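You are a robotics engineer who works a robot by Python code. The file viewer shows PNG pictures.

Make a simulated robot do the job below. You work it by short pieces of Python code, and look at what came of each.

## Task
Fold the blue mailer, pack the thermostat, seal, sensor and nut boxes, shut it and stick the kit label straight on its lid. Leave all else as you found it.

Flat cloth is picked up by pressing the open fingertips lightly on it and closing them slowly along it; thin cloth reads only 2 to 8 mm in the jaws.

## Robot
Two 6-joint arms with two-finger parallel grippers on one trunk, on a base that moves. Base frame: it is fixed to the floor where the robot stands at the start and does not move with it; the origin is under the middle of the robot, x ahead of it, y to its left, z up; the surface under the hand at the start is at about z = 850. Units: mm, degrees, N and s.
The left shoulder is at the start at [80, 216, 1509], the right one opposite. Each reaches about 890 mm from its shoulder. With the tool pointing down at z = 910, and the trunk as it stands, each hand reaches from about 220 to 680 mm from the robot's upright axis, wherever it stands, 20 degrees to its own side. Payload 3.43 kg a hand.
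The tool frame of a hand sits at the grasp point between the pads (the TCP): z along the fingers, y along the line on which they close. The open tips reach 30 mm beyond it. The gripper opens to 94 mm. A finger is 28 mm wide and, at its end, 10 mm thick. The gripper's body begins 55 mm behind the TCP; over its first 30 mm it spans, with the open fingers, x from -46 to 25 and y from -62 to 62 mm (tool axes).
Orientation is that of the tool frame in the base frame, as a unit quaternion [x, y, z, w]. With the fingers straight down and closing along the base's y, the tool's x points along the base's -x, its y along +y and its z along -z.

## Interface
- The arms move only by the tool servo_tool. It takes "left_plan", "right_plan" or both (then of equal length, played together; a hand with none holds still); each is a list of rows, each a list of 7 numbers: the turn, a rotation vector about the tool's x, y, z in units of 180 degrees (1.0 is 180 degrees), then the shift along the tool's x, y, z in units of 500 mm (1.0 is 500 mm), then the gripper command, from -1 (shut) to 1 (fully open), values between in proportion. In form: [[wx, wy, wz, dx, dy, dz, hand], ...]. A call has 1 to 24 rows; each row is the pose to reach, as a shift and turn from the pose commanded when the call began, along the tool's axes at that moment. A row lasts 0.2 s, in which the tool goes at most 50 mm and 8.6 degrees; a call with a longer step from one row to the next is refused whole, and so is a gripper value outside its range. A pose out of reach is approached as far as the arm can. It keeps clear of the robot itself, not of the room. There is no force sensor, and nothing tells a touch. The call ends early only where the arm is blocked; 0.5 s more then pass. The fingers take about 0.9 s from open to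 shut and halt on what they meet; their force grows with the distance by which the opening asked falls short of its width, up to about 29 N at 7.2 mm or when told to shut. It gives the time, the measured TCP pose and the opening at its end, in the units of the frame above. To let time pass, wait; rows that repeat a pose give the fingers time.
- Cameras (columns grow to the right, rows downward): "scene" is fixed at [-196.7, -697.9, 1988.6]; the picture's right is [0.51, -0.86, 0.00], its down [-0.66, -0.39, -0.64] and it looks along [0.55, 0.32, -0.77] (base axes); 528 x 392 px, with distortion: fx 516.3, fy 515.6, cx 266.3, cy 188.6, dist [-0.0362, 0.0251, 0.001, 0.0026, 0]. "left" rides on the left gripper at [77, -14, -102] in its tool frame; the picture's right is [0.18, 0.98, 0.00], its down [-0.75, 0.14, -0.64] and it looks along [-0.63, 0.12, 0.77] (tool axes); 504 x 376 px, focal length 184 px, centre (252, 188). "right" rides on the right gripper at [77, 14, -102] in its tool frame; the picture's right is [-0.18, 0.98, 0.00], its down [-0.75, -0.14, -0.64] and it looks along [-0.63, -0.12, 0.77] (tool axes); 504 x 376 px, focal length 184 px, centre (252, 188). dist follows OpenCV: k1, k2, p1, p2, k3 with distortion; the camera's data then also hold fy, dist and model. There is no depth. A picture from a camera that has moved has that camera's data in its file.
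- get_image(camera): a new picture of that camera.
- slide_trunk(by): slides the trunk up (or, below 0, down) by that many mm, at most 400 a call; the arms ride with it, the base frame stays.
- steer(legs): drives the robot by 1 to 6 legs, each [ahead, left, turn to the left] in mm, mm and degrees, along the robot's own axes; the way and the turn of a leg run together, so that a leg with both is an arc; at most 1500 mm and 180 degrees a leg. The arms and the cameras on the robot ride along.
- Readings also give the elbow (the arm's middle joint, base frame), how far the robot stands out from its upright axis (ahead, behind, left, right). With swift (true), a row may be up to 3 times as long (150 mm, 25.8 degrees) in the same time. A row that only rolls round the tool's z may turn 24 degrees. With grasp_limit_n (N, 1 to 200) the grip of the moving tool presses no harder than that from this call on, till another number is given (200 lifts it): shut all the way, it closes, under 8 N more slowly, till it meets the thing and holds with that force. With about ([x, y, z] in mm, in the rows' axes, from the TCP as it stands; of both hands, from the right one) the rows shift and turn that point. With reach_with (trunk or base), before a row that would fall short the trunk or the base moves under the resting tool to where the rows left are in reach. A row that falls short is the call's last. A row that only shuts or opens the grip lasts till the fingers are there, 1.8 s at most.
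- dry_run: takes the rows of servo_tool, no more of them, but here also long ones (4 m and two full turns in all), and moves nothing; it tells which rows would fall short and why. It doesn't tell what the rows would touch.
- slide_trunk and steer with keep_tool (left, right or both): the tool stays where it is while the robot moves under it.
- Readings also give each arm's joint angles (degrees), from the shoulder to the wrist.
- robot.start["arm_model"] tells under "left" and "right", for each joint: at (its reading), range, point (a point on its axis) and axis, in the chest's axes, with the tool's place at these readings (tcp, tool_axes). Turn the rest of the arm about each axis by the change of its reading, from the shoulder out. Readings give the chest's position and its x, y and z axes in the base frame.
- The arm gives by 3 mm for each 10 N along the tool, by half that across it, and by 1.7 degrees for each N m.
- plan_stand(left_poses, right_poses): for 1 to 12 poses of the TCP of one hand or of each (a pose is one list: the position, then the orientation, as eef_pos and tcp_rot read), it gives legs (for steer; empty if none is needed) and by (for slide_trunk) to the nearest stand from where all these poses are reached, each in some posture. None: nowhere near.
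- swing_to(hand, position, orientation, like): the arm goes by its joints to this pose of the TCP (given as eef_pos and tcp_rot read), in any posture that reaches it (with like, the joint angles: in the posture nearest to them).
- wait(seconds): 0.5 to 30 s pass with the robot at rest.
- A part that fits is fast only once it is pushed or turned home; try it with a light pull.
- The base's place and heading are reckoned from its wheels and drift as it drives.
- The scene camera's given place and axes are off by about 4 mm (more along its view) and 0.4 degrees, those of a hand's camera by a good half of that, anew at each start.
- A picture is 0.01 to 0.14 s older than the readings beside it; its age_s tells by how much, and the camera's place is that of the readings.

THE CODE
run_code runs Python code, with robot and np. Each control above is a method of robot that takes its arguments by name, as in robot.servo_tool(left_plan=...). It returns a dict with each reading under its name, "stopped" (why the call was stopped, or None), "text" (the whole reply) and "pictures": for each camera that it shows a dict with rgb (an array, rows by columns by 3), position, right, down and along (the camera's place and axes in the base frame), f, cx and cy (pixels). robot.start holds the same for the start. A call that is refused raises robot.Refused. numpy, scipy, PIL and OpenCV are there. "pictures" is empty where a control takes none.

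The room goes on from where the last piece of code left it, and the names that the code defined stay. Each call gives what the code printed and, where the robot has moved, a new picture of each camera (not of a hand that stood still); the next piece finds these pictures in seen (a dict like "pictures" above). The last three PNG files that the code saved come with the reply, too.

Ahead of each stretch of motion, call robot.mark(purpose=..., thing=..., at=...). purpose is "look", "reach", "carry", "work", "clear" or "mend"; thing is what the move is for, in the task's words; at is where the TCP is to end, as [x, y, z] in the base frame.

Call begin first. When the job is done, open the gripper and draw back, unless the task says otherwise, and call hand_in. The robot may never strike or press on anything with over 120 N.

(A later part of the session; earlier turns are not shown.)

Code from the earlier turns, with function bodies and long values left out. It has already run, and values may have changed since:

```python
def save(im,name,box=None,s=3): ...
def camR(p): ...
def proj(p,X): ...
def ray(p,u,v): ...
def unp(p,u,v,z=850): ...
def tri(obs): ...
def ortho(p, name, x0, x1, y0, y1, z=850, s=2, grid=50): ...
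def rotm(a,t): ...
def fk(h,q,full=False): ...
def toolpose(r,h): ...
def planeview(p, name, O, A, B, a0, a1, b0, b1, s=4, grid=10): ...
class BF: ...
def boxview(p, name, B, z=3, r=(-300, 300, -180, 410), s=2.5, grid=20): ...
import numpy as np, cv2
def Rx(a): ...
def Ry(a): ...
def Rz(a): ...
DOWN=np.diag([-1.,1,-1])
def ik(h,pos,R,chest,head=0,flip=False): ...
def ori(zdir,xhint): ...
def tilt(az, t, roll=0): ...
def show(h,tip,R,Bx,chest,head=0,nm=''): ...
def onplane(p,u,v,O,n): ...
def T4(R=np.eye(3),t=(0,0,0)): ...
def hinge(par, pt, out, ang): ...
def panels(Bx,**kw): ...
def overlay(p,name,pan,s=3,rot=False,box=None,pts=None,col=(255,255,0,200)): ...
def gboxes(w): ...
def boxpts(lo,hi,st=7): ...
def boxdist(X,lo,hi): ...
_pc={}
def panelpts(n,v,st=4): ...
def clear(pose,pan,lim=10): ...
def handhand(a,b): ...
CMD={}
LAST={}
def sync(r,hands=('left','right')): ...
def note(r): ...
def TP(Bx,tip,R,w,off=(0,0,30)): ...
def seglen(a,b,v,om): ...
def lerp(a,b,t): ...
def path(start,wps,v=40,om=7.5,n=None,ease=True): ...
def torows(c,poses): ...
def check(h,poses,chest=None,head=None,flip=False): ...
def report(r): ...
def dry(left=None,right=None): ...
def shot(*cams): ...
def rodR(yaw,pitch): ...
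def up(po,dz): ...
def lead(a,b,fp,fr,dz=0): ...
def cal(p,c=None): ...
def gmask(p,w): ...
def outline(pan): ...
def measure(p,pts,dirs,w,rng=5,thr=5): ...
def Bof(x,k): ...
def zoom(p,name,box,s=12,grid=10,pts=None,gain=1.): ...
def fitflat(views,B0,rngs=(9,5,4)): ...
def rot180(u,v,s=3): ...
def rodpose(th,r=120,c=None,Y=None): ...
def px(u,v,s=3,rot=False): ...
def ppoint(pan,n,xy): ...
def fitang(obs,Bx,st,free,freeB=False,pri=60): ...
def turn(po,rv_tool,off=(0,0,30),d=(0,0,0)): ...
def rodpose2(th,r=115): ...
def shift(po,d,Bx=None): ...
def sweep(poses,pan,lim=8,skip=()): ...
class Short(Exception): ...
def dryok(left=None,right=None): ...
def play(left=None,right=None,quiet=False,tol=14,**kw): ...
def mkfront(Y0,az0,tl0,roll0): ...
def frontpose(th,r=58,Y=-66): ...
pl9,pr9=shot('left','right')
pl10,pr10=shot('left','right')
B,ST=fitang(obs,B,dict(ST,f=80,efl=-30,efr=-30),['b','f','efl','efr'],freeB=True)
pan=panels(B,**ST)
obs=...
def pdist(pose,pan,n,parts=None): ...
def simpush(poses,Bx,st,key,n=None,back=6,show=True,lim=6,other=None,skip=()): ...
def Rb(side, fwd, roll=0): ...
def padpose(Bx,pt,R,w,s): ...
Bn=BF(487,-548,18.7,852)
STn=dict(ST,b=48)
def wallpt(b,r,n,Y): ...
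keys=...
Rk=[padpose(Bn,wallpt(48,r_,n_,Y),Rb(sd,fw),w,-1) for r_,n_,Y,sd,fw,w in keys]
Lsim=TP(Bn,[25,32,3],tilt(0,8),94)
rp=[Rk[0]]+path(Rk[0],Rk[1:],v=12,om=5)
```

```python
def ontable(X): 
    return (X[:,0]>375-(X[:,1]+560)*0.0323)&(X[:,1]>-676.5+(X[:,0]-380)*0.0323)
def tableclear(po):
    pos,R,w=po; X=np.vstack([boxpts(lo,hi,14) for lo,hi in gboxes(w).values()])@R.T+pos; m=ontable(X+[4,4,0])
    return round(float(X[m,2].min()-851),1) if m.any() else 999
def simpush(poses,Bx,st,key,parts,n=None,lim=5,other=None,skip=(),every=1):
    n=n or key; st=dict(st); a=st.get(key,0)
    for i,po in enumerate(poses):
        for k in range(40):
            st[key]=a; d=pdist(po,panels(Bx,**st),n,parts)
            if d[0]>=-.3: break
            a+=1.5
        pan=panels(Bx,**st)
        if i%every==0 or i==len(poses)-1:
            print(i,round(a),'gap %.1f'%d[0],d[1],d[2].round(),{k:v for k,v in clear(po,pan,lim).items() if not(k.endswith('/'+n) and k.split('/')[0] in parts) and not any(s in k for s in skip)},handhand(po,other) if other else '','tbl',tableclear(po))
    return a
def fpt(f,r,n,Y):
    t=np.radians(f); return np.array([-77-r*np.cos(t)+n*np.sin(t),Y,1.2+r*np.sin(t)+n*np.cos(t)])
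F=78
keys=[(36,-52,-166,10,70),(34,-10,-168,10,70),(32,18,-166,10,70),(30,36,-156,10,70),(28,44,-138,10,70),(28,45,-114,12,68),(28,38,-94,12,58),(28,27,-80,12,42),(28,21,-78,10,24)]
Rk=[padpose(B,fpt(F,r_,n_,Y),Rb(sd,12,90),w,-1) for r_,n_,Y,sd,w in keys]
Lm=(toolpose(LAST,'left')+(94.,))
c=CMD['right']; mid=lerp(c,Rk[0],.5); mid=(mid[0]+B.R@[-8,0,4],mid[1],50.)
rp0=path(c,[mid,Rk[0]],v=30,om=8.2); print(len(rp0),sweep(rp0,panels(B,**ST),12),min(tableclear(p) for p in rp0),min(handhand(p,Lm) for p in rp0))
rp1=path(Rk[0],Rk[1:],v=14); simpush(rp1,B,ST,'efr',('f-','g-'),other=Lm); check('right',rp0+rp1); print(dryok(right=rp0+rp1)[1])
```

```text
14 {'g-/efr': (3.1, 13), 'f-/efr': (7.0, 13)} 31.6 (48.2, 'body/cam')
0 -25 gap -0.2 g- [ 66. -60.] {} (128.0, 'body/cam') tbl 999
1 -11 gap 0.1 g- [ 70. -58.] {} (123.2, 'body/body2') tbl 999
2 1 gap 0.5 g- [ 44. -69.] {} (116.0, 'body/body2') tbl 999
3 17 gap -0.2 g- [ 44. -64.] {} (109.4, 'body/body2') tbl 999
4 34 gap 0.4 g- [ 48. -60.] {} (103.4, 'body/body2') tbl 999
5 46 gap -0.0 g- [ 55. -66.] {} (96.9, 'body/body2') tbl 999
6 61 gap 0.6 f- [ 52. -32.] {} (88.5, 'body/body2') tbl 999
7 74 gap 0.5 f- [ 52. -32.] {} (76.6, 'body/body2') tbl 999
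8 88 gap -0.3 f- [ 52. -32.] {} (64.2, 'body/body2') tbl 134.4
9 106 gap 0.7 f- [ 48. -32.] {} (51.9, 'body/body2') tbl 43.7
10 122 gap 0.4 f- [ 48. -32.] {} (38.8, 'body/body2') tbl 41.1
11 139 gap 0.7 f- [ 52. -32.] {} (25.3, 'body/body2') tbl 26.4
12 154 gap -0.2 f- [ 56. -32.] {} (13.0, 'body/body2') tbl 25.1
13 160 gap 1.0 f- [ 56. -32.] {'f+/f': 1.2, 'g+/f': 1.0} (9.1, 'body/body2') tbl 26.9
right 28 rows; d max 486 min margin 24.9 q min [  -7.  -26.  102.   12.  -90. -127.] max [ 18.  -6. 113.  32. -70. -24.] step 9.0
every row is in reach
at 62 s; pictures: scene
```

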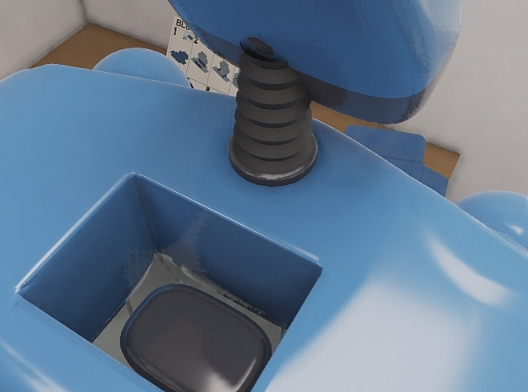

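```python
keys=[(36,-56,-166,10,70),(34,-10,-168,10,70),(32,18,-166,10,70),(30,36,-156,10,70),(28,44,-138,11,70),(28,45,-114,13,68),(28,38,-94,15,58),(28,27,-80,15,42)]
Rk=[padpose(B,fpt(F,r_,n_,Y),Rb(sd,12,90),w,-1) for r_,n_,Y,sd,w in keys]
mid=lerp(c,Rk[0],.5); mid=(mid[0]+B.R@[-8,0,4],mid[1],70.)
rp0=path(c,[mid,Rk[0]],v=30,om=8.2); print(sweep(rp0,panels(B,**ST),12))
robot.mark(purpose='reach',thing='blue mailer right front ear',at=[float(v) for v in Rk[0][0]])
r=play(right=rp0,quiet=True)
robot.mark(purpose='work',thing='blue mailer right front ear',at=[float(v) for v in Rk[-1][0]])
r=play(right=path(Rk[0],Rk[1:],v=16))
pl11,pr11=shot('left','right')
overlay(cal(pr11),'b.png',panels(B,**dict(ST,efr=150)),rot=True)
```

```text
{'g-/efr': (6.2, 12), 'f-/efr': (10.9, 12)}
left tcp [ 519.3 -536.5  884.8] err [ 1.2 -1.1  8.6] rot err [-0.1  0.1  0.2] w 93.9 q [-31.  12.  78.  -6. -84.  49.]
right tcp [ 453.3 -674.7  909.6] err [-1.9  2.  -0.6] rot err [-0.1 -0.1  0.1] w 42.2 q [  -3.   -8.  104.   18.  -88. -106.]
t 68.2 chest [47.7, -542.1, 1475.4] stopped None
at 68 s; pictures: scene, right, b.png
```

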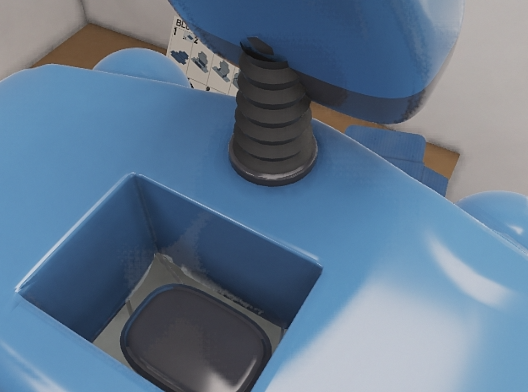

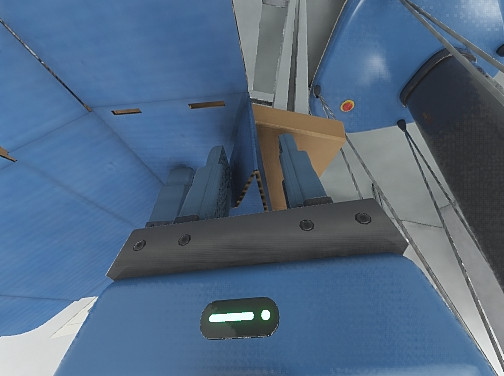

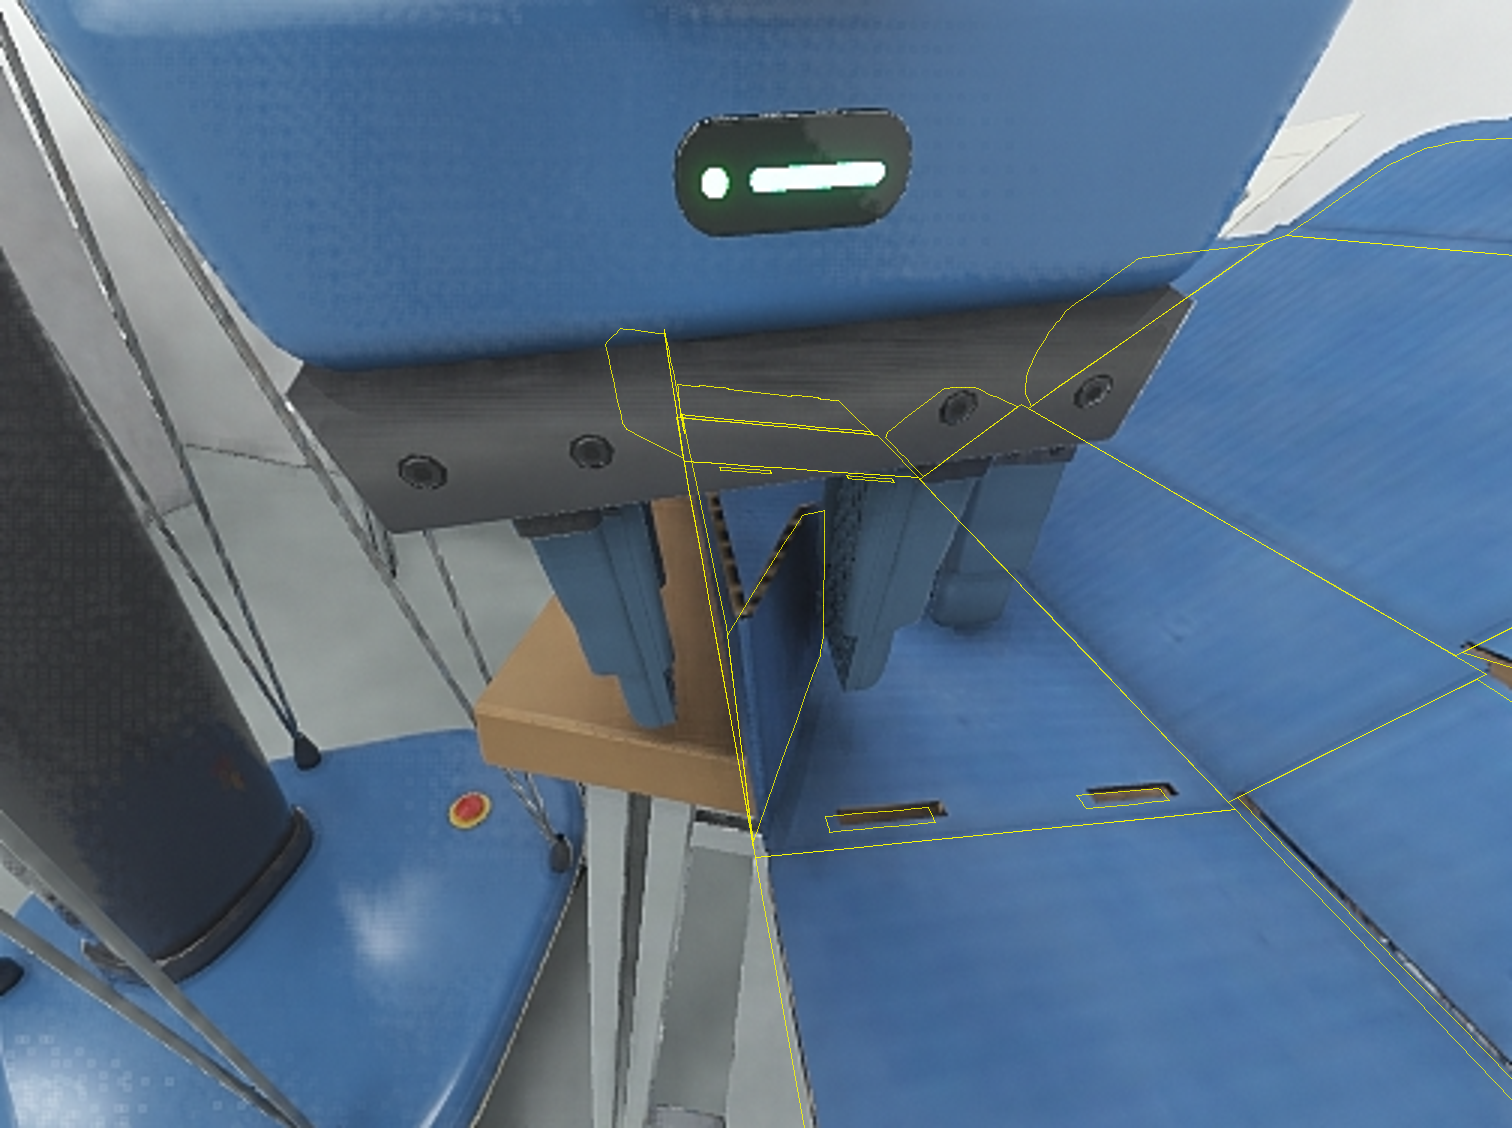

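```python
B=BF(507,-565.5,18.7,852)
Rg=TP(B,fpt(78,27,3,-78),Rb(15,12,90),0)
r=play(right=path(CMD['right'],[Rg],n=3)+[Rg]*3,grasp_limit_n=12)
pl11,pr11=shot('left','right')
zoom(cal(pr11),'b.png',(180,80,330,230),s=8,gain=1.3)
```

```text
left tcp [ 519.3 -536.5  884.9] err [ 1.2 -1.1  8.7] rot err [0.1 0.  0.2] w 93.9 q [-31.  12.  78.  -6. -84.  49.]
right tcp [ 452.4 -673.4  908.6] err [-0.9  0.8  0. ] rot err [-0.1 -0.2  0. ] w 12.6 q [  -4.   -9.  104.   18.  -87. -106.]
t 70.8 chest [47.6, -541.6, 1475.4] stopped None
at 71 s; pictures: scene, right, b.png
```

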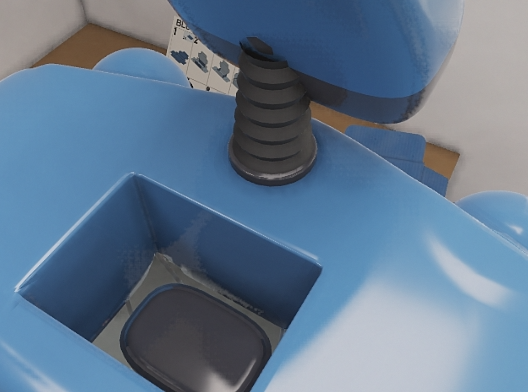

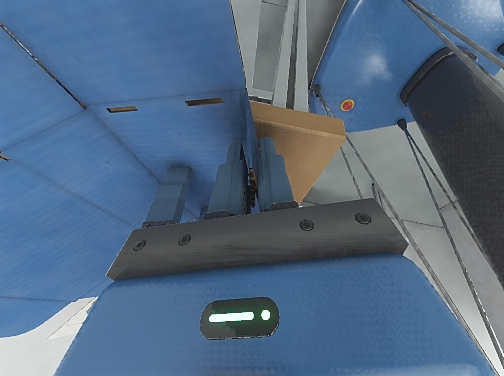

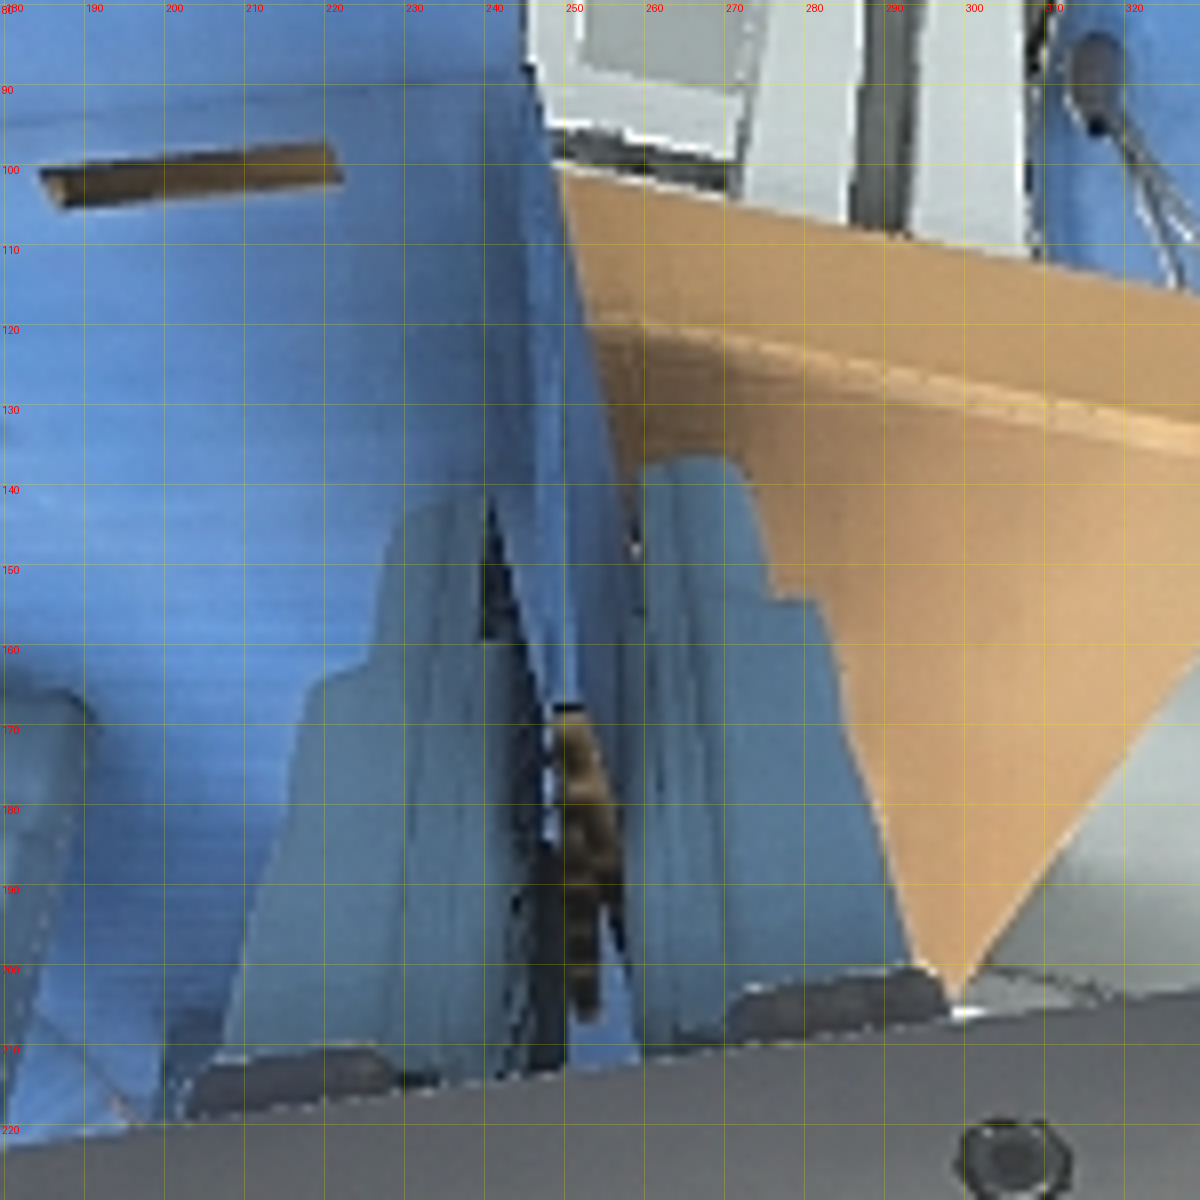

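```python
Bn=BF(468,-515,3,852); STn=dict(b=48,lid=-2,f=88,efr=170,efl=-30)
keys=[(50,-30,200,-52,6),(48,-22,178,-52,4),(42,2,174,-48,0),(34,26,162,-40,-2),(28,42,140,-32,-2),(26,48,114,-24,0),(26,42,92,-18,6),(26,30,76,-14,12),(28,17,66,-12,16)]
Lk=[TP(Bn,wallpt(48,r_,n_,Y),Rb(sd,fw),0) for r_,n_,Y,sd,fw in keys]
Rc=TP(Bn,fpt(88,27,3,-78),Rb(15,2,90),0)
lp1=[Lk[0]]+path(Lk[0],Lk[1:],v=12,om=6); simpush(lp1,Bn,STn,'ebl',('f-','g-','f+','g+'),other=Rc); check('left',lp1); check('right',[Rc]);
```

```text
0 0 gap 14.6 f- [ 72. -45.] {} (300.3, 'f-/body') tbl 10.0
1 0 gap 9.5 f- [ 72. -47.] {} (293.9, 'f-/body') tbl 11.2
2 0 gap 0.6 f- [ 72. -49.] {} (282.3, 'f-/body') tbl 13.4
3 9 gap 0.3 f- [ 72. -51.] {} (272.6, 'f-/body') tbl 17.9
4 21 gap 0.3 g- [ 72. -55.] {} (264.5, 'f-/body') tbl 24.1
5 30 gap 0.6 g- [ 72. -53.] {} (255.9, 'f-/body') tbl 29.3
6 39 gap 0.5 g- [ 72. -51.] {} (246.7, 'f-/body') tbl 33.5
7 48 gap 0.8 f- [ 56. -28.] {} (237.7, 'f-/body') tbl 37.8
8 58 gap 0.2 f- [ 56. -28.] {} (224.1, 'body/body') tbl 40.6
9 69 gap -0.2 f- [ 56. -24.] {} (209.4, 'body/body') tbl 43.4
10 80 gap 0.4 f- [ 56. -24.] {} (194.3, 'body/body') tbl 45.8
11 90 gap 0.4 f- [ 56. -24.] {} (178.5, 'body/body') tbl 47.4
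12 104 gap 0.4 f- [ 44. -36.] {} (162.8, 'body/body') tbl 49.1
13 117 gap -0.2 f- [ 44. -36.] {} (146.7, 'body/body') tbl 47.9
14 130 gap 0.4 f- [ 48. -36.] {} (130.7, 'body/body') tbl 45.8
15 142 gap 0.6 f- [ 52. -36.] {} (116.2, 'body/body') tbl 41.8
16 153 gap -0.2 f- [ 56. -36.] {} (103.2, 'body/body') tbl 36.8
17 166 gap 0.7 f- [ 56. -40.] {} (94.1, 'body2/body') tbl 31.1
18 171 gap 0.3 f- [ 52. -40.] {} (89.0, 'body2/body') tbl 28.5
left 19 rows; d max 668 min margin 16.6 q min [-12.   1.  38.   8. -98. -36.] max [ 24.  29.  96.  49. -77.  12.] step 7.0
right 1 rows; d max 464 min margin 26.0 q min [-20. -12. 107.  14. -89. -72.] max [-20. -12. 107.  14. -89. -72.] step 0
at 71 s; pictures: none, as the robot has not moved
```

```python
def ease(t): t=np.clip(t,0,1); return t*t*(3-2*t)
def Blerp(a,b,t): return BF(a.x+(b.x-a.x)*t,a.y+(b.y-a.y)*t,a.a+(b.a-a.a)*t,a.z)
c=CMD['left']; l1=shift(c,[0,6,45]); l1=(l1[0],l1[1],50.)
l2=TP(Bn,[40,150,105],Rb(-20,8),0); l3=TP(Bn,[105,235,55],Rb(-48,6),0)
N=14
lp=path(c,[l1,l2,l3,Lk[0]],n=N); rp=[]; res={}
for i in range(N):
    t=ease((i-2.5)/10.); f=78+10*ease((i-1)/4.); Bi=Blerp(B,Bn,t)
    rp.append(TP(Bi,fpt(f,27,3,-78),Rb(15,90-f,90),0)); pn=panels(Bi,**dict(STn,f=f))
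    print(i,clear(lp[i],pn,15),handhand(lp[i],rp[-1]),tableclear(lp[i]))
check('left',lp); check('right',rp); print(dryok(lp,rp)[1]); print(np.abs(np.diff([p[0] for p in [c]+lp],axis=0)).max())
```

```text
0 {'f+/base': 5.0, 'f-/base': 5.0} (20.6, 'body2/body') 8.3
1 {} (26.6, 'body2/body') 35.2
2 {} (63.7, 'body/body') 47.3
3 {} (100.3, 'body/body') 57.9
4 {} (136.2, 'body/body2') 69.2
5 {} (170.5, 'body/body2') 81.2
6 {} (204.3, 'body/body2') 93.9
7 {} (231.2, 'body/body2') 94.2
8 {} (253.2, 'body/body2') 81.3
9 {} (273.9, 'f-/body') 68.7
10 {} (294.5, 'f-/body') 56.5
11 {} (310.1, 'f-/body') 42.4
12 {'f-/ebl': 14.9} (302.0, 'f-/body') 20.0
13 {'f-/ebl': 14.8} (300.3, 'f-/body') 10.0
left 14 rows; d max 668 min margin 14.7 q min [ -31.   -2.   38.   -6. -100.  -36.] max [ 28.  29. 109.  49. -85.  48.] step 15.0
right 14 rows; d max 498 min margin 19.0 q min [ -20.  -12.   99.   14.  -96. -106.] max [ -3.  -3. 107.  18. -87. -72.] step 4.0
every row is in reach
32.711394721422664
at 71 s; pictures: scene
```

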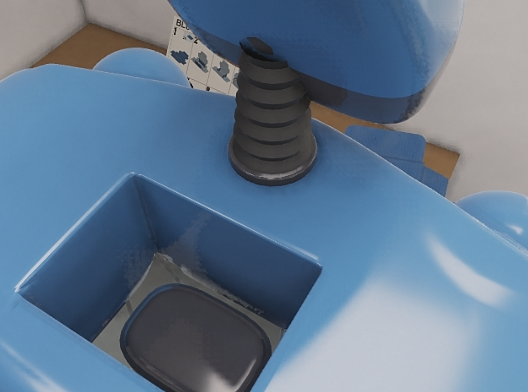

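```python
lp=path(c,[l1,l2,l3],n=13)+[l3]
robot.mark(purpose='carry',thing='blue mailer',at=[float(v) for v in rp[-1][0]])
r=play(lp,rp)
pl12,pr12=shot('left','right')
B=Bn; ST=dict(STn)
overlay(cal(pl12),'a.png',panels(B,**ST),rot=True); overlay(cal(pr12),'b.png',panels(B,**ST),rot=True)
```

```text
left tcp [ 556.6 -252.9  927.5] err [-0.7 -0.2  0.5] rot err [-0.4 -0.1  0.2] w 0.0 q [ 29.  19.  63.  46. -99. -28.]
right tcp [ 395.7 -603.4  908. ] err [-0.9  1.2 -1.2] rot err [-0.   0.1 -0.1] w 12.6 q [-21. -12. 108.  14. -89. -72.]
t 74.5 chest [49.5, -541.6, 1476.0] stopped None
at 74 s; pictures: scene, right, left, a.png, b.png
```

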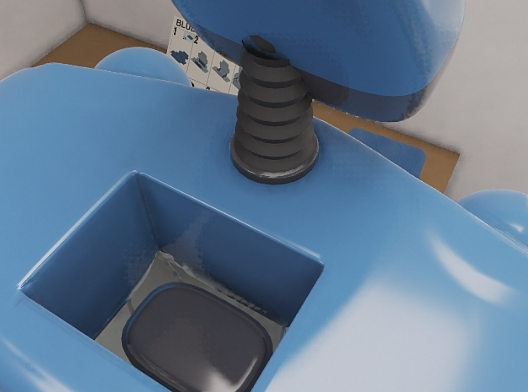

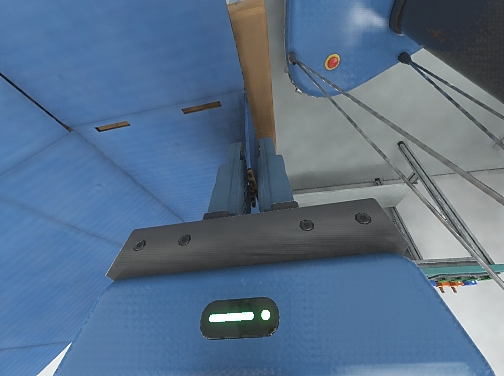

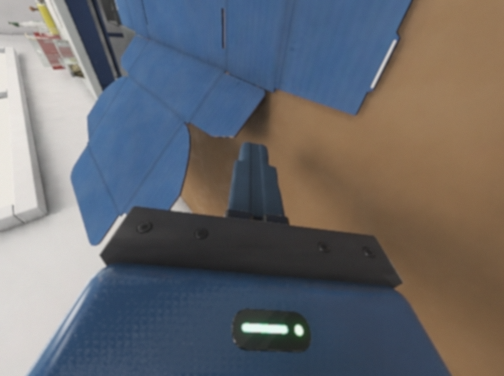

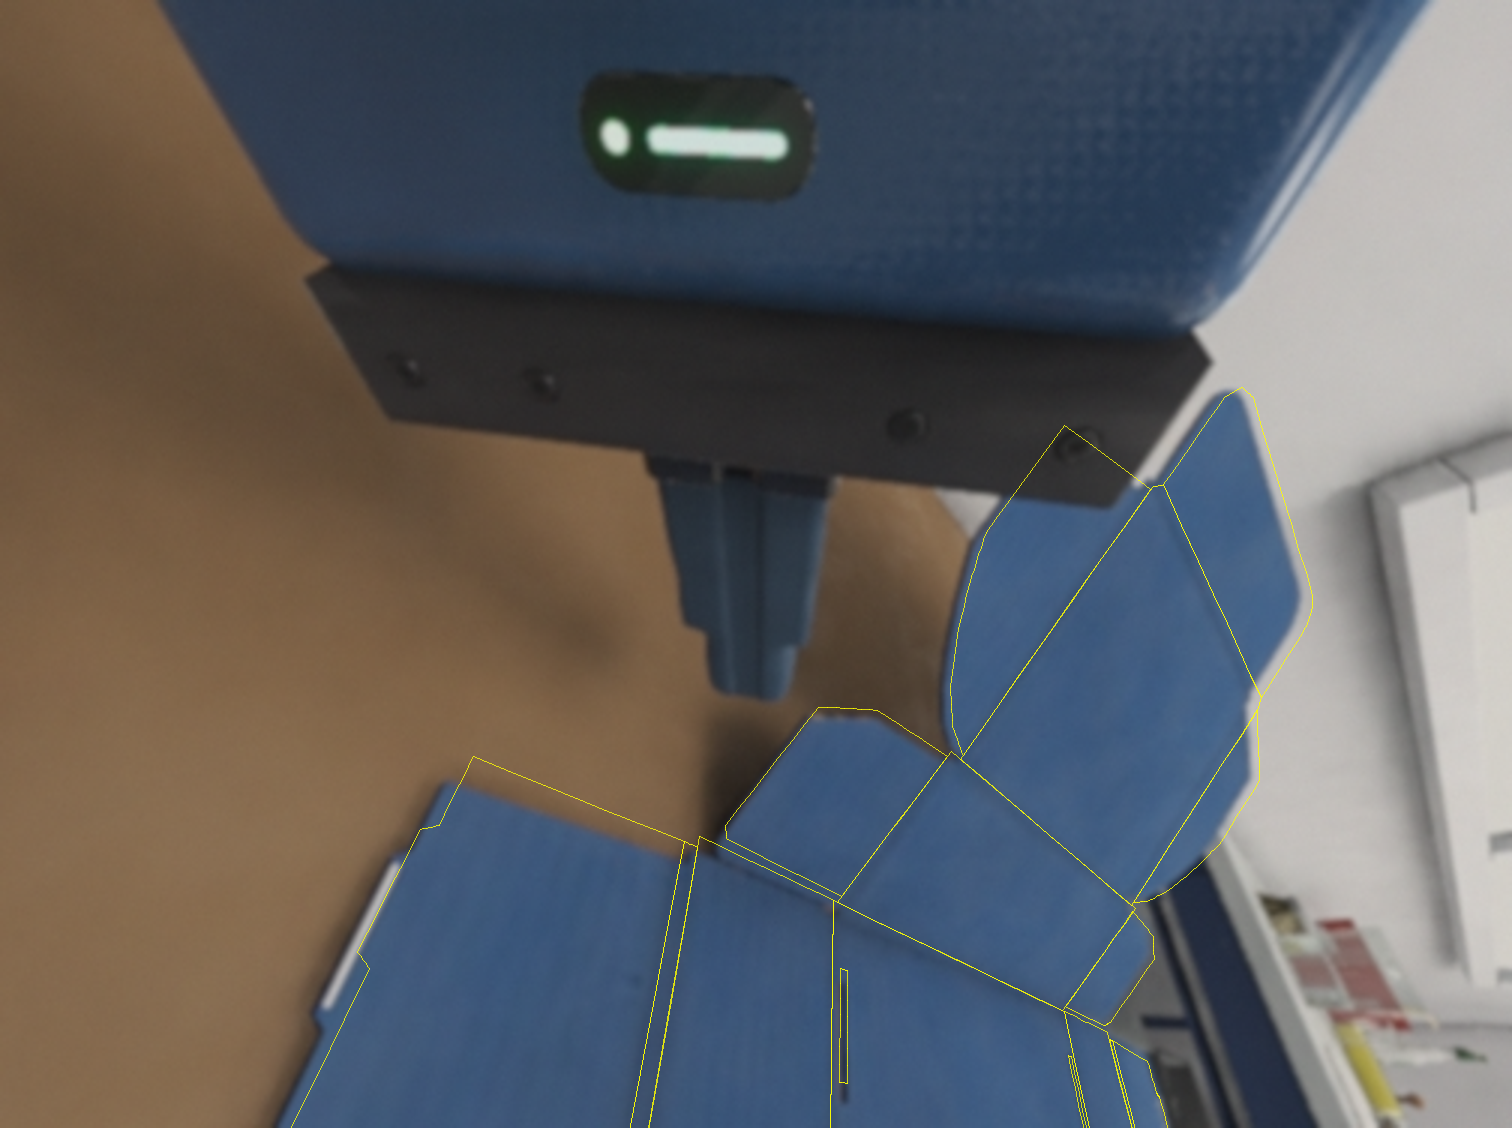

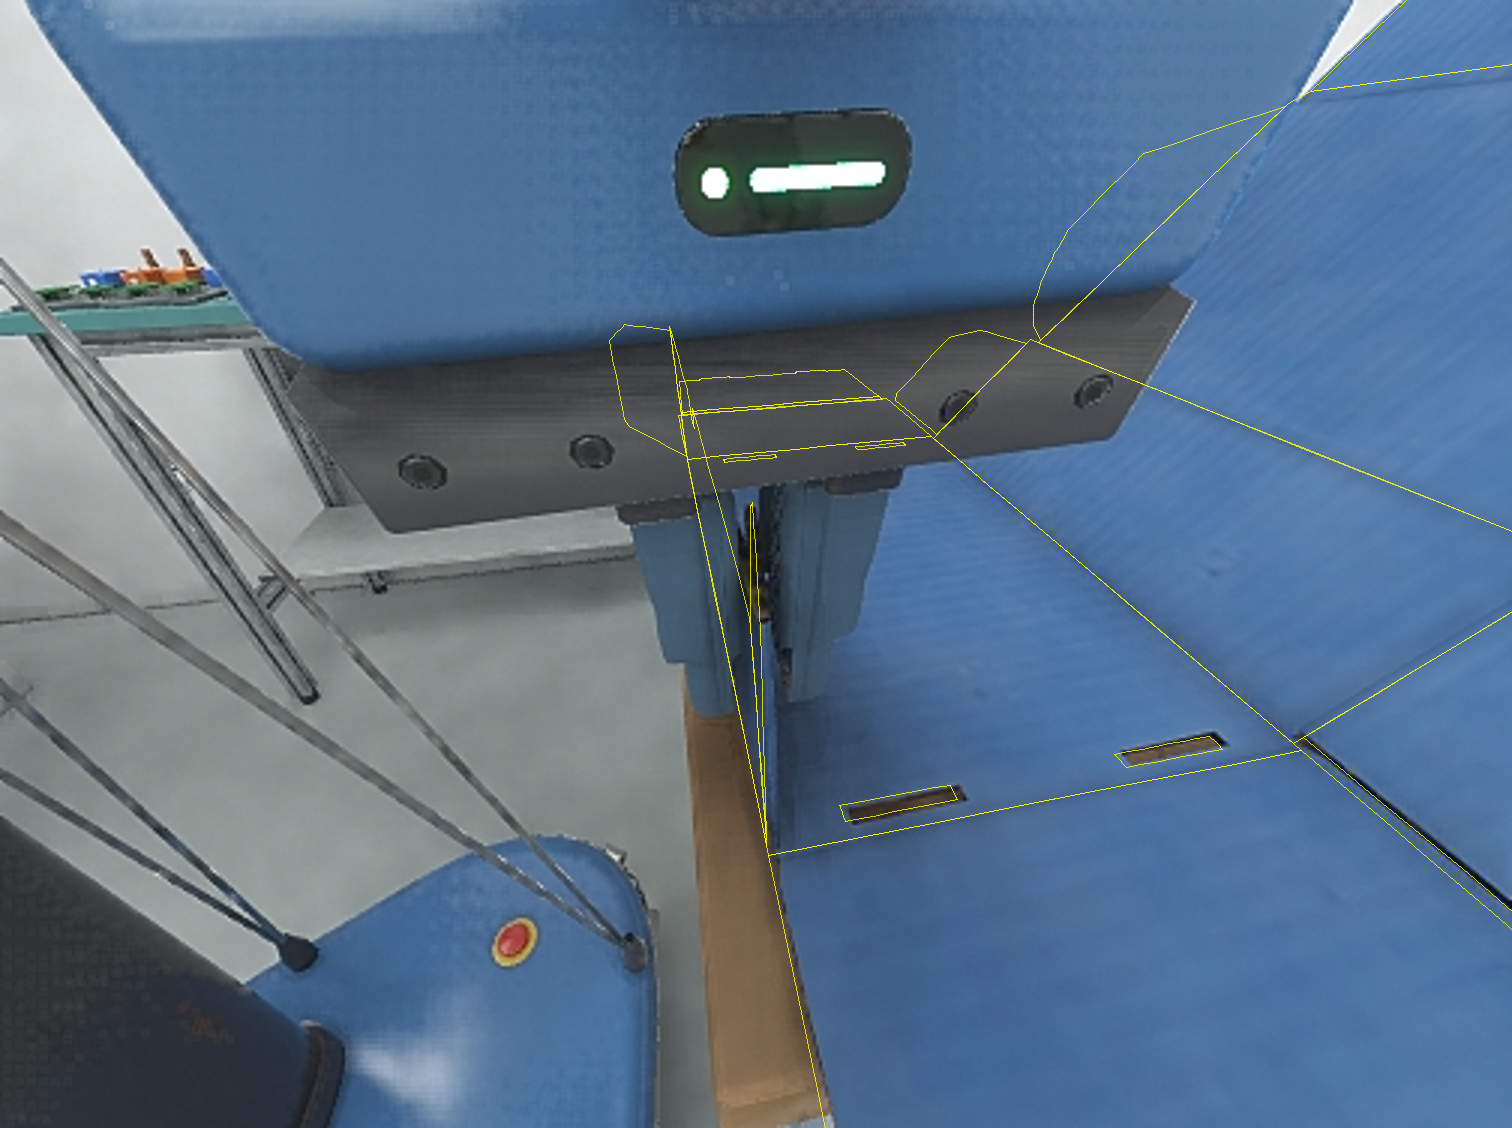

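```python
obs=[(pr12,'base',(-56,-111.5,1.2),px(848,814,rot=True)),(pr12,'base',(-25,-111.5,1.2),px(963,793,rot=True)),(pr12,'base',(25,-111.5,1.2),px(1124,760,rot=True)),(pr12,'base',(56,-111.5,1.2),px(1221,738,rot=True)),
(pl12,'base',(25,111.5,1.2),px(845,1102,rot=True)),(pl12,'base',(56,111.5,1.2),px(845,985,rot=True)),(pl12,'ebl',(71.5,-57),px(815,716,rot=True)),(pl12,'ebl',(48,-69),px(871,717,rot=True)),(pl12,'b',(75,116),px(944,757,rot=True)),
(pl12,'il',(73,-70.5),px(446,780,rot=True)),(pl12,'il',(76.5,-29),px(312,1017,rot=True)),(pl12,'tuck',(0,-103),px(1250,697,rot=True))]
B,ST=fitang(obs,B,dict(ST),['b','lid','ebl','sl'],freeB=True,pri=20)
overlay(cal(pl12),'a.png',panels(B,**ST),rot=True)
```

```text
{'b': 46.0, 'lid': -0.1, 'ebl': 0.9, 'sl': -0.8} [ 466.3 -515.     4.6] res [-0.6 -0.3  0.8  0.7 -0.   1.7  1.3  1.1 -0.2 -0.2  0.3  0.1  1.4 -1.3  0.2 -0.7 -0.1  0.3  0.5 -3.9 -2.5  2.  -0.9  2.5]
at 74 s; pictures: a.png
```

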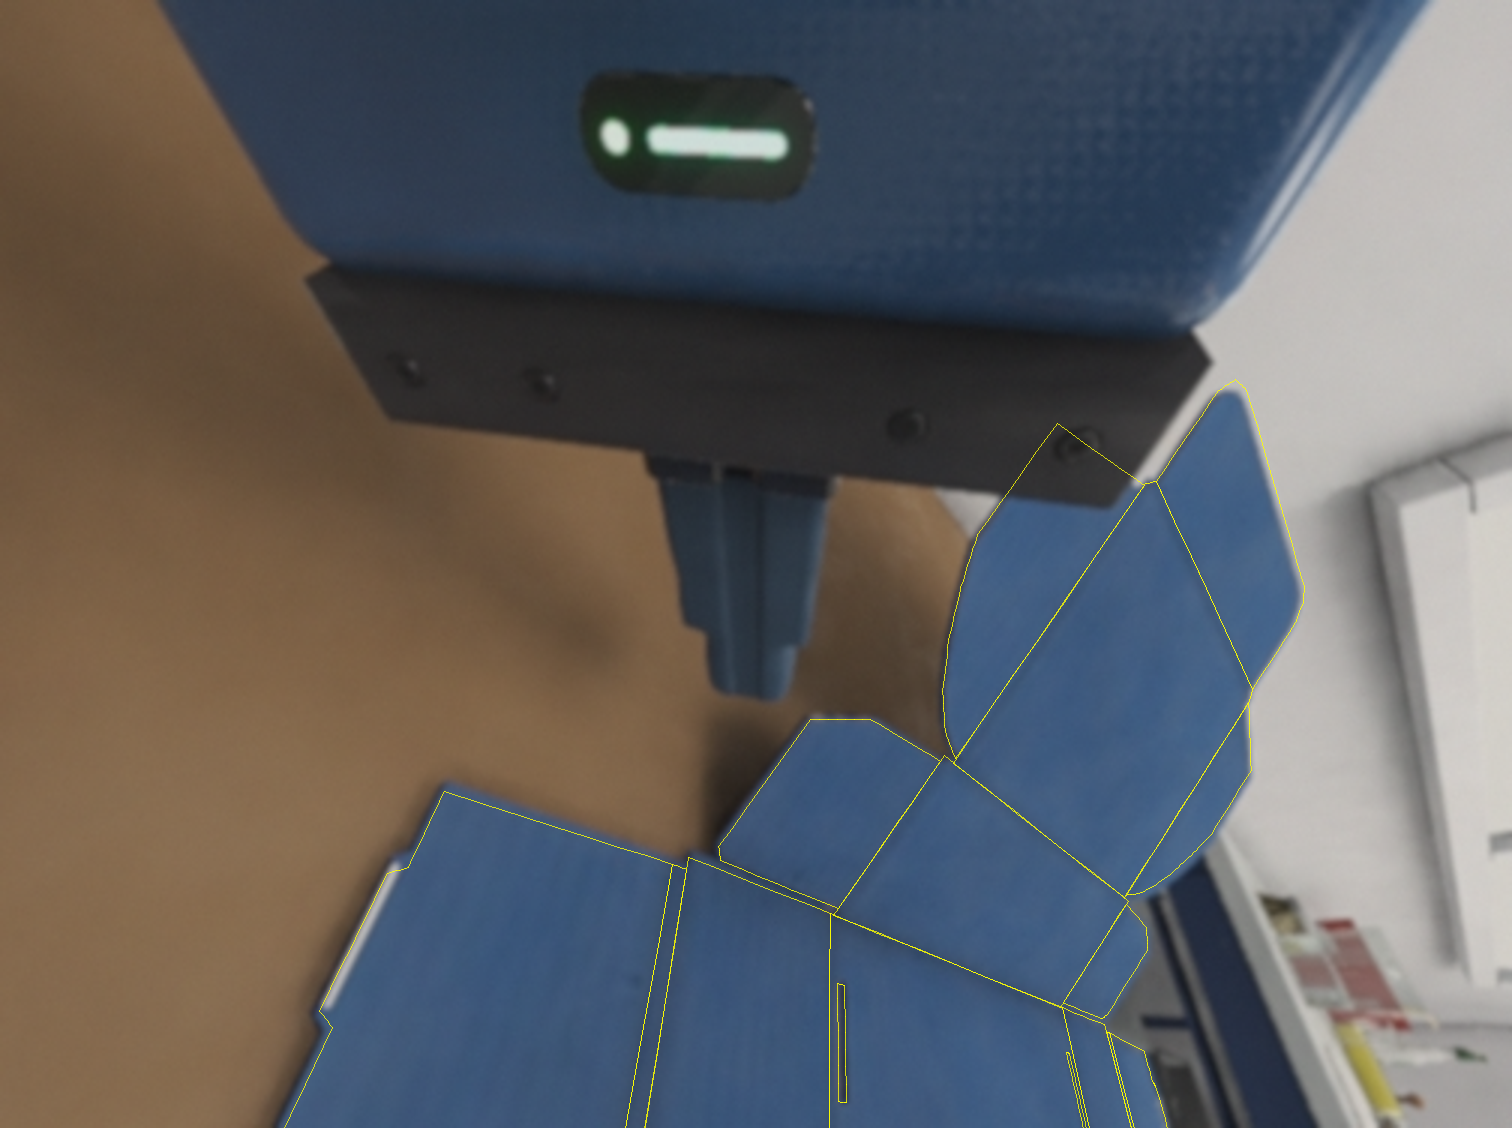

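```python
ST.update(sl=0,ebl=0,lid=-1); bb=46
keys=[(52,-30,200,-52,6),(49,-22,178,-52,4),(42,2,174,-48,0),(34,26,162,-40,-2),(28,42,140,-32,-2),(26,48,114,-24,0),(26,42,92,-18,6),(26,30,76,-14,12),(28,18,66,-12,16)]
Lk=[TP(B,wallpt(bb,r_,n_,Y),Rb(sd,fw),0) for r_,n_,Y,sd,fw in keys]
lp0=path(CMD['left'],[Lk[0]],v=25); lp1=path(Lk[0],Lk[1:],v=15,om=6)
print(sweep(lp0,panels(B,**ST)),min(tableclear(p) for p in lp0+lp1))
robot.mark(purpose='work',thing='blue mailer left back ear',at=[float(v) for v in Lk[-1][0]])
r=play(left=lp0+lp1)
pl13,pr13=shot('left','right')
overlay(cal(pl13),'a.png',panels(B,**dict(ST,ebl=160)),rot=True); overlay(cal(pr13),'b.png',panels(B,**dict(ST,ebl=160)),rot=True)
```

```text
{} 9.5
left tcp [ 534.5 -436.9  915.3] err [-1.2  0.1  1.2] rot err [-0.1 -0.1 -0.2] w 0.0 q [-12.  -0.  96.   7. -77.  14.]
right tcp [ 395.5 -603.8  907.9] err [-1.1  0.8 -1.3] rot err [-0.   0.1 -0.1] w 12.6 q [-21. -12. 108.  14. -89. -72.]
t 78.7 chest [49.3, -541.7, 1476.0] stopped None
at 79 s; pictures: scene, left, a.png, b.png
```

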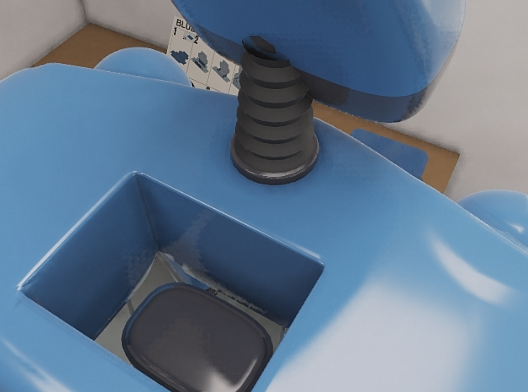

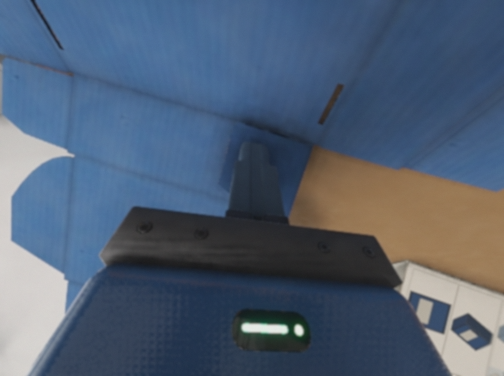

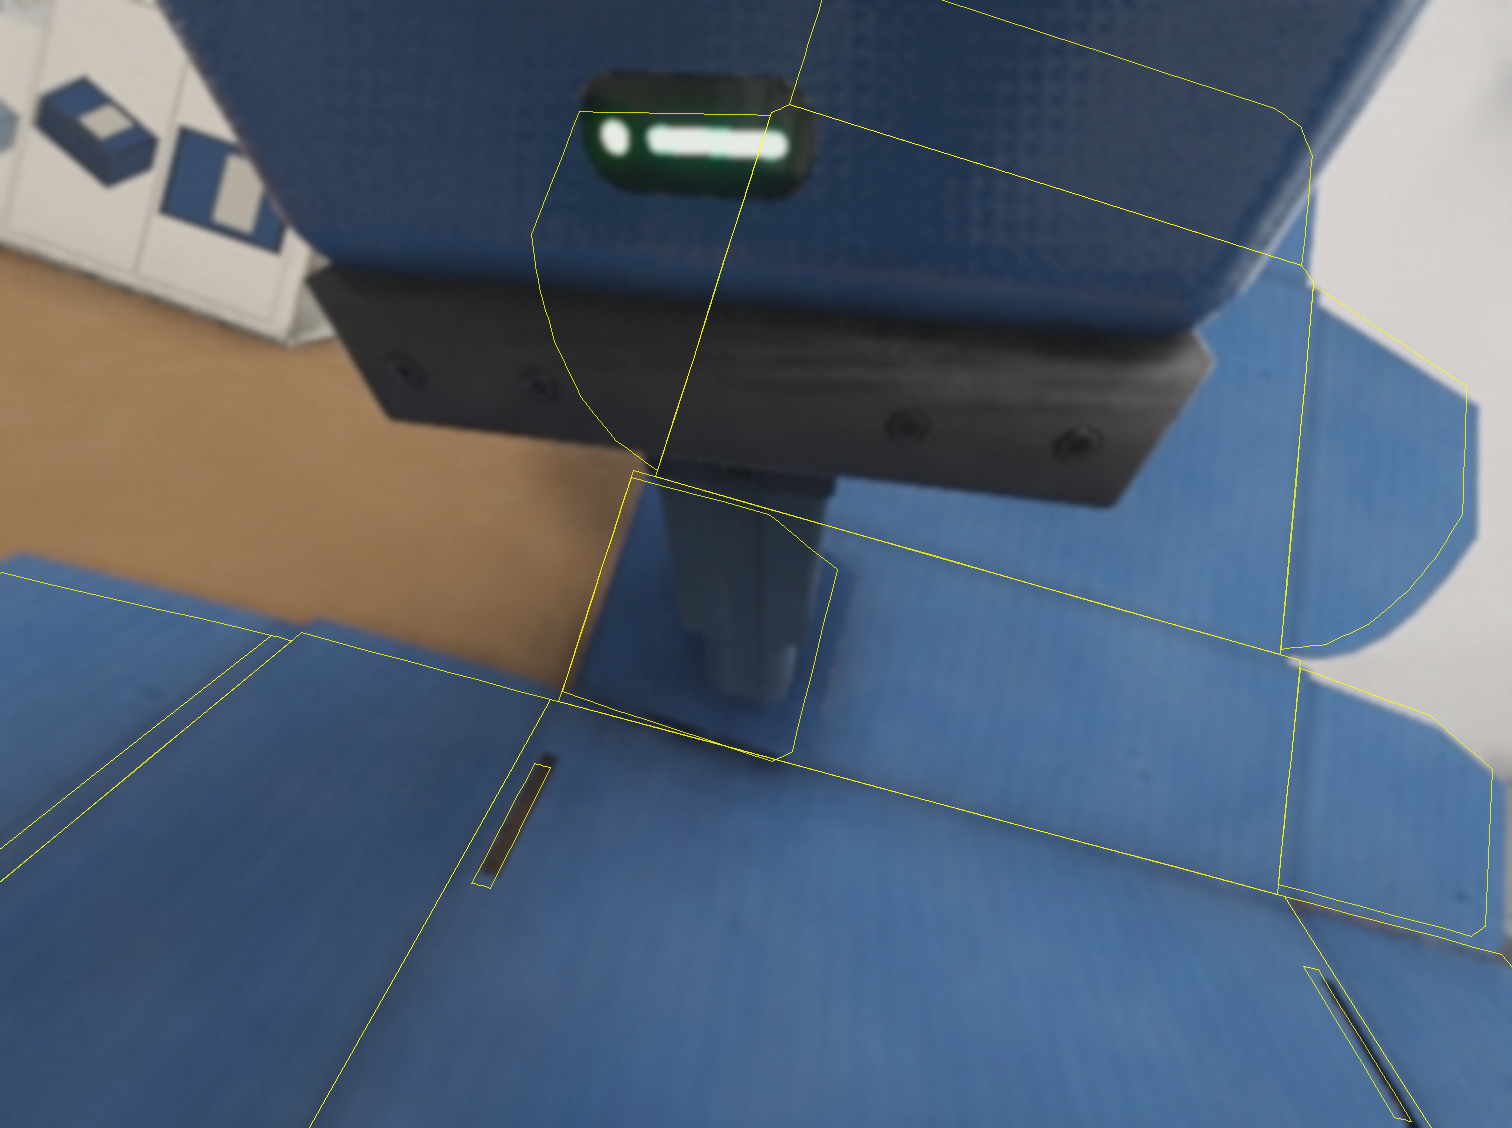

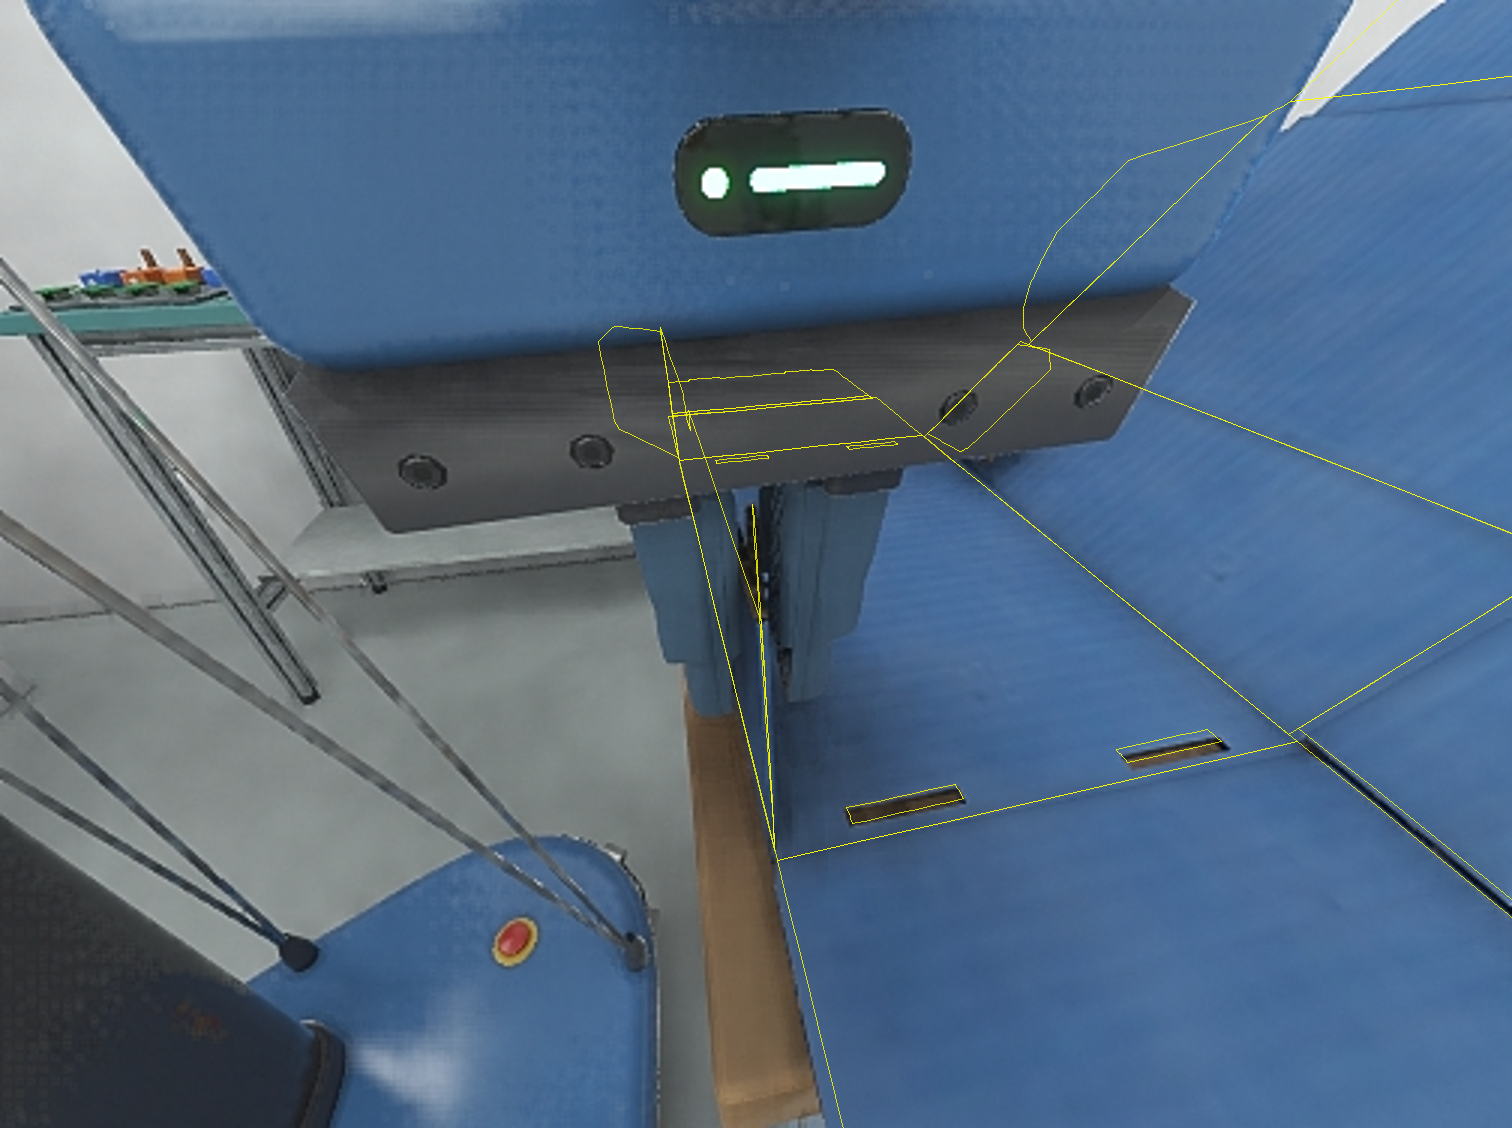

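```python
B=BF(468,-516.5,3.8,852); bb=45
def earhold(b,w,back=0,r_=21,e_=44,Y=116.5,lean=20): 
    po=TP(B,wallpt(b,r_,e_,Y),Rb(0,lean-(90-b)),w); return (po[0]-po[1][:,2]*back,po[1],po[2])
Lh=earhold(bb,44,62,Y=119)
c=CMD['left']; m=TP(B,wallpt(bb,52,48,100),Rb(-7,-4),0)
lp=path(c,[m,Lh],v=22,om=7.5); check('left',lp+[earhold(b,0) for b in(45,60,75,92)])
print(sweep(lp,panels(B,**dict(ST,b=bb,ebl=82)),8),clear(earhold(91,3),panels(B,**dict(ST,b=91,ebl=90)),20),handhand(earhold(91,3),CMD['right']))
robot.mark(purpose='reach',thing='blue mailer left back ear',at=[float(v) for v in earhold(bb,0)[0]])
r=play(left=lp)
pl14=shot('left')
overlay(cal(pl14),'a.png',panels(B,**dict(ST,b=bb,ebl=82)),rot=True)
```

```text
left 11 rows; d max 615 min margin -5.4 q min [ -16.  -11.   64.   -8. -120.   12.] max [ -7.  28. 103.   8. -72.  21.] step 21.0
{'f+/ebl': (-1.0, 4)} {'f+/base': 14.0, 'f-/base': 14.0, 'f+/ebl': 0.8, 'f-/ebl': -0.2, 'g+/ebl': 0.8, 'g-/ebl': -0.2, 'f+/sl': 14.0, 'f-/sl': 14.4} (105.9, 'body2/body')
Traceback (most recent call last):
  File "code60", line 10, in <module>
    r=play(left=lp)
  File "code39", line 13, in play
    if not okk: raise Short('dry run: '+t)
                ^^^^^^^^^^^^^^^^^^^^^^^^^^
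Short: dry run: left hand would fall short: row 6, 7 (row 6: joint 5 at its end (1 is at the shoulder); short by 10.0 mm and 5.0 degrees; no clear posture reaches the last pose from here; it does with the base 424.0 mm ahead and -424.0 to the left; it does with the tool turned by [1.0, -15.0, 0.0] degrees about the base axes; with reach_with the robot looks for a place from which the rows are in reach)
at 79 s; pictures: scene
```

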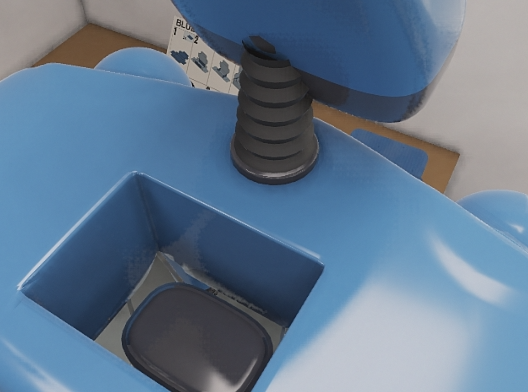

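```python
Lh=TP(B,[76,119,106],Rb(0,-13),44)
lp=path(c,[m,Lh],v=22,om=7.5); check('left',lp+path(Lh,[earhold(bb,44,lean=23)],n=4))
print(clear(Lh,panels(B,**dict(ST,b=bb,ebl=82)),20),clear(earhold(91,3,lean=23),panels(B,**dict(ST,b=91,ebl=90)),12))
r=play(left=lp)
pl14=shot('left')
overlay(cal(pl14),'a.png',panels(B,**dict(ST,b=bb,ebl=82)),rot=True)
```

```text
left 10 rows; d max 603 min margin -2.2 q min [ -11.    2.   69.    3. -117.   12.] max [ -8.  21.  95.   8. -82.  14.] step 9.0
{} {'f+/ebl': 0.8, 'f-/ebl': -0.2, 'g+/ebl': 0.8, 'g-/ebl': -0.2}
Traceback (most recent call last):
  File "code61", line 5, in <module>
    r=play(left=lp)
  File "code39", line 13, in play
    if not okk: raise Short('dry run: '+t)
                ^^^^^^^^^^^^^^^^^^^^^^^^^^
Short: dry run: left hand would fall short: row 6 (row 6: joint 5 at its end (1 is at the shoulder); short by 7.0 mm and 2.0 degrees; no clear posture reaches the last pose from here; it does with the base 0.0 mm ahead and 100.0 to the left; it does with the tool turned by [-15.0, -1.0, 3.0] degrees about the base axes; with reach_with the robot looks for a place from which the rows are in reach)
at 79 s; pictures: scene
```

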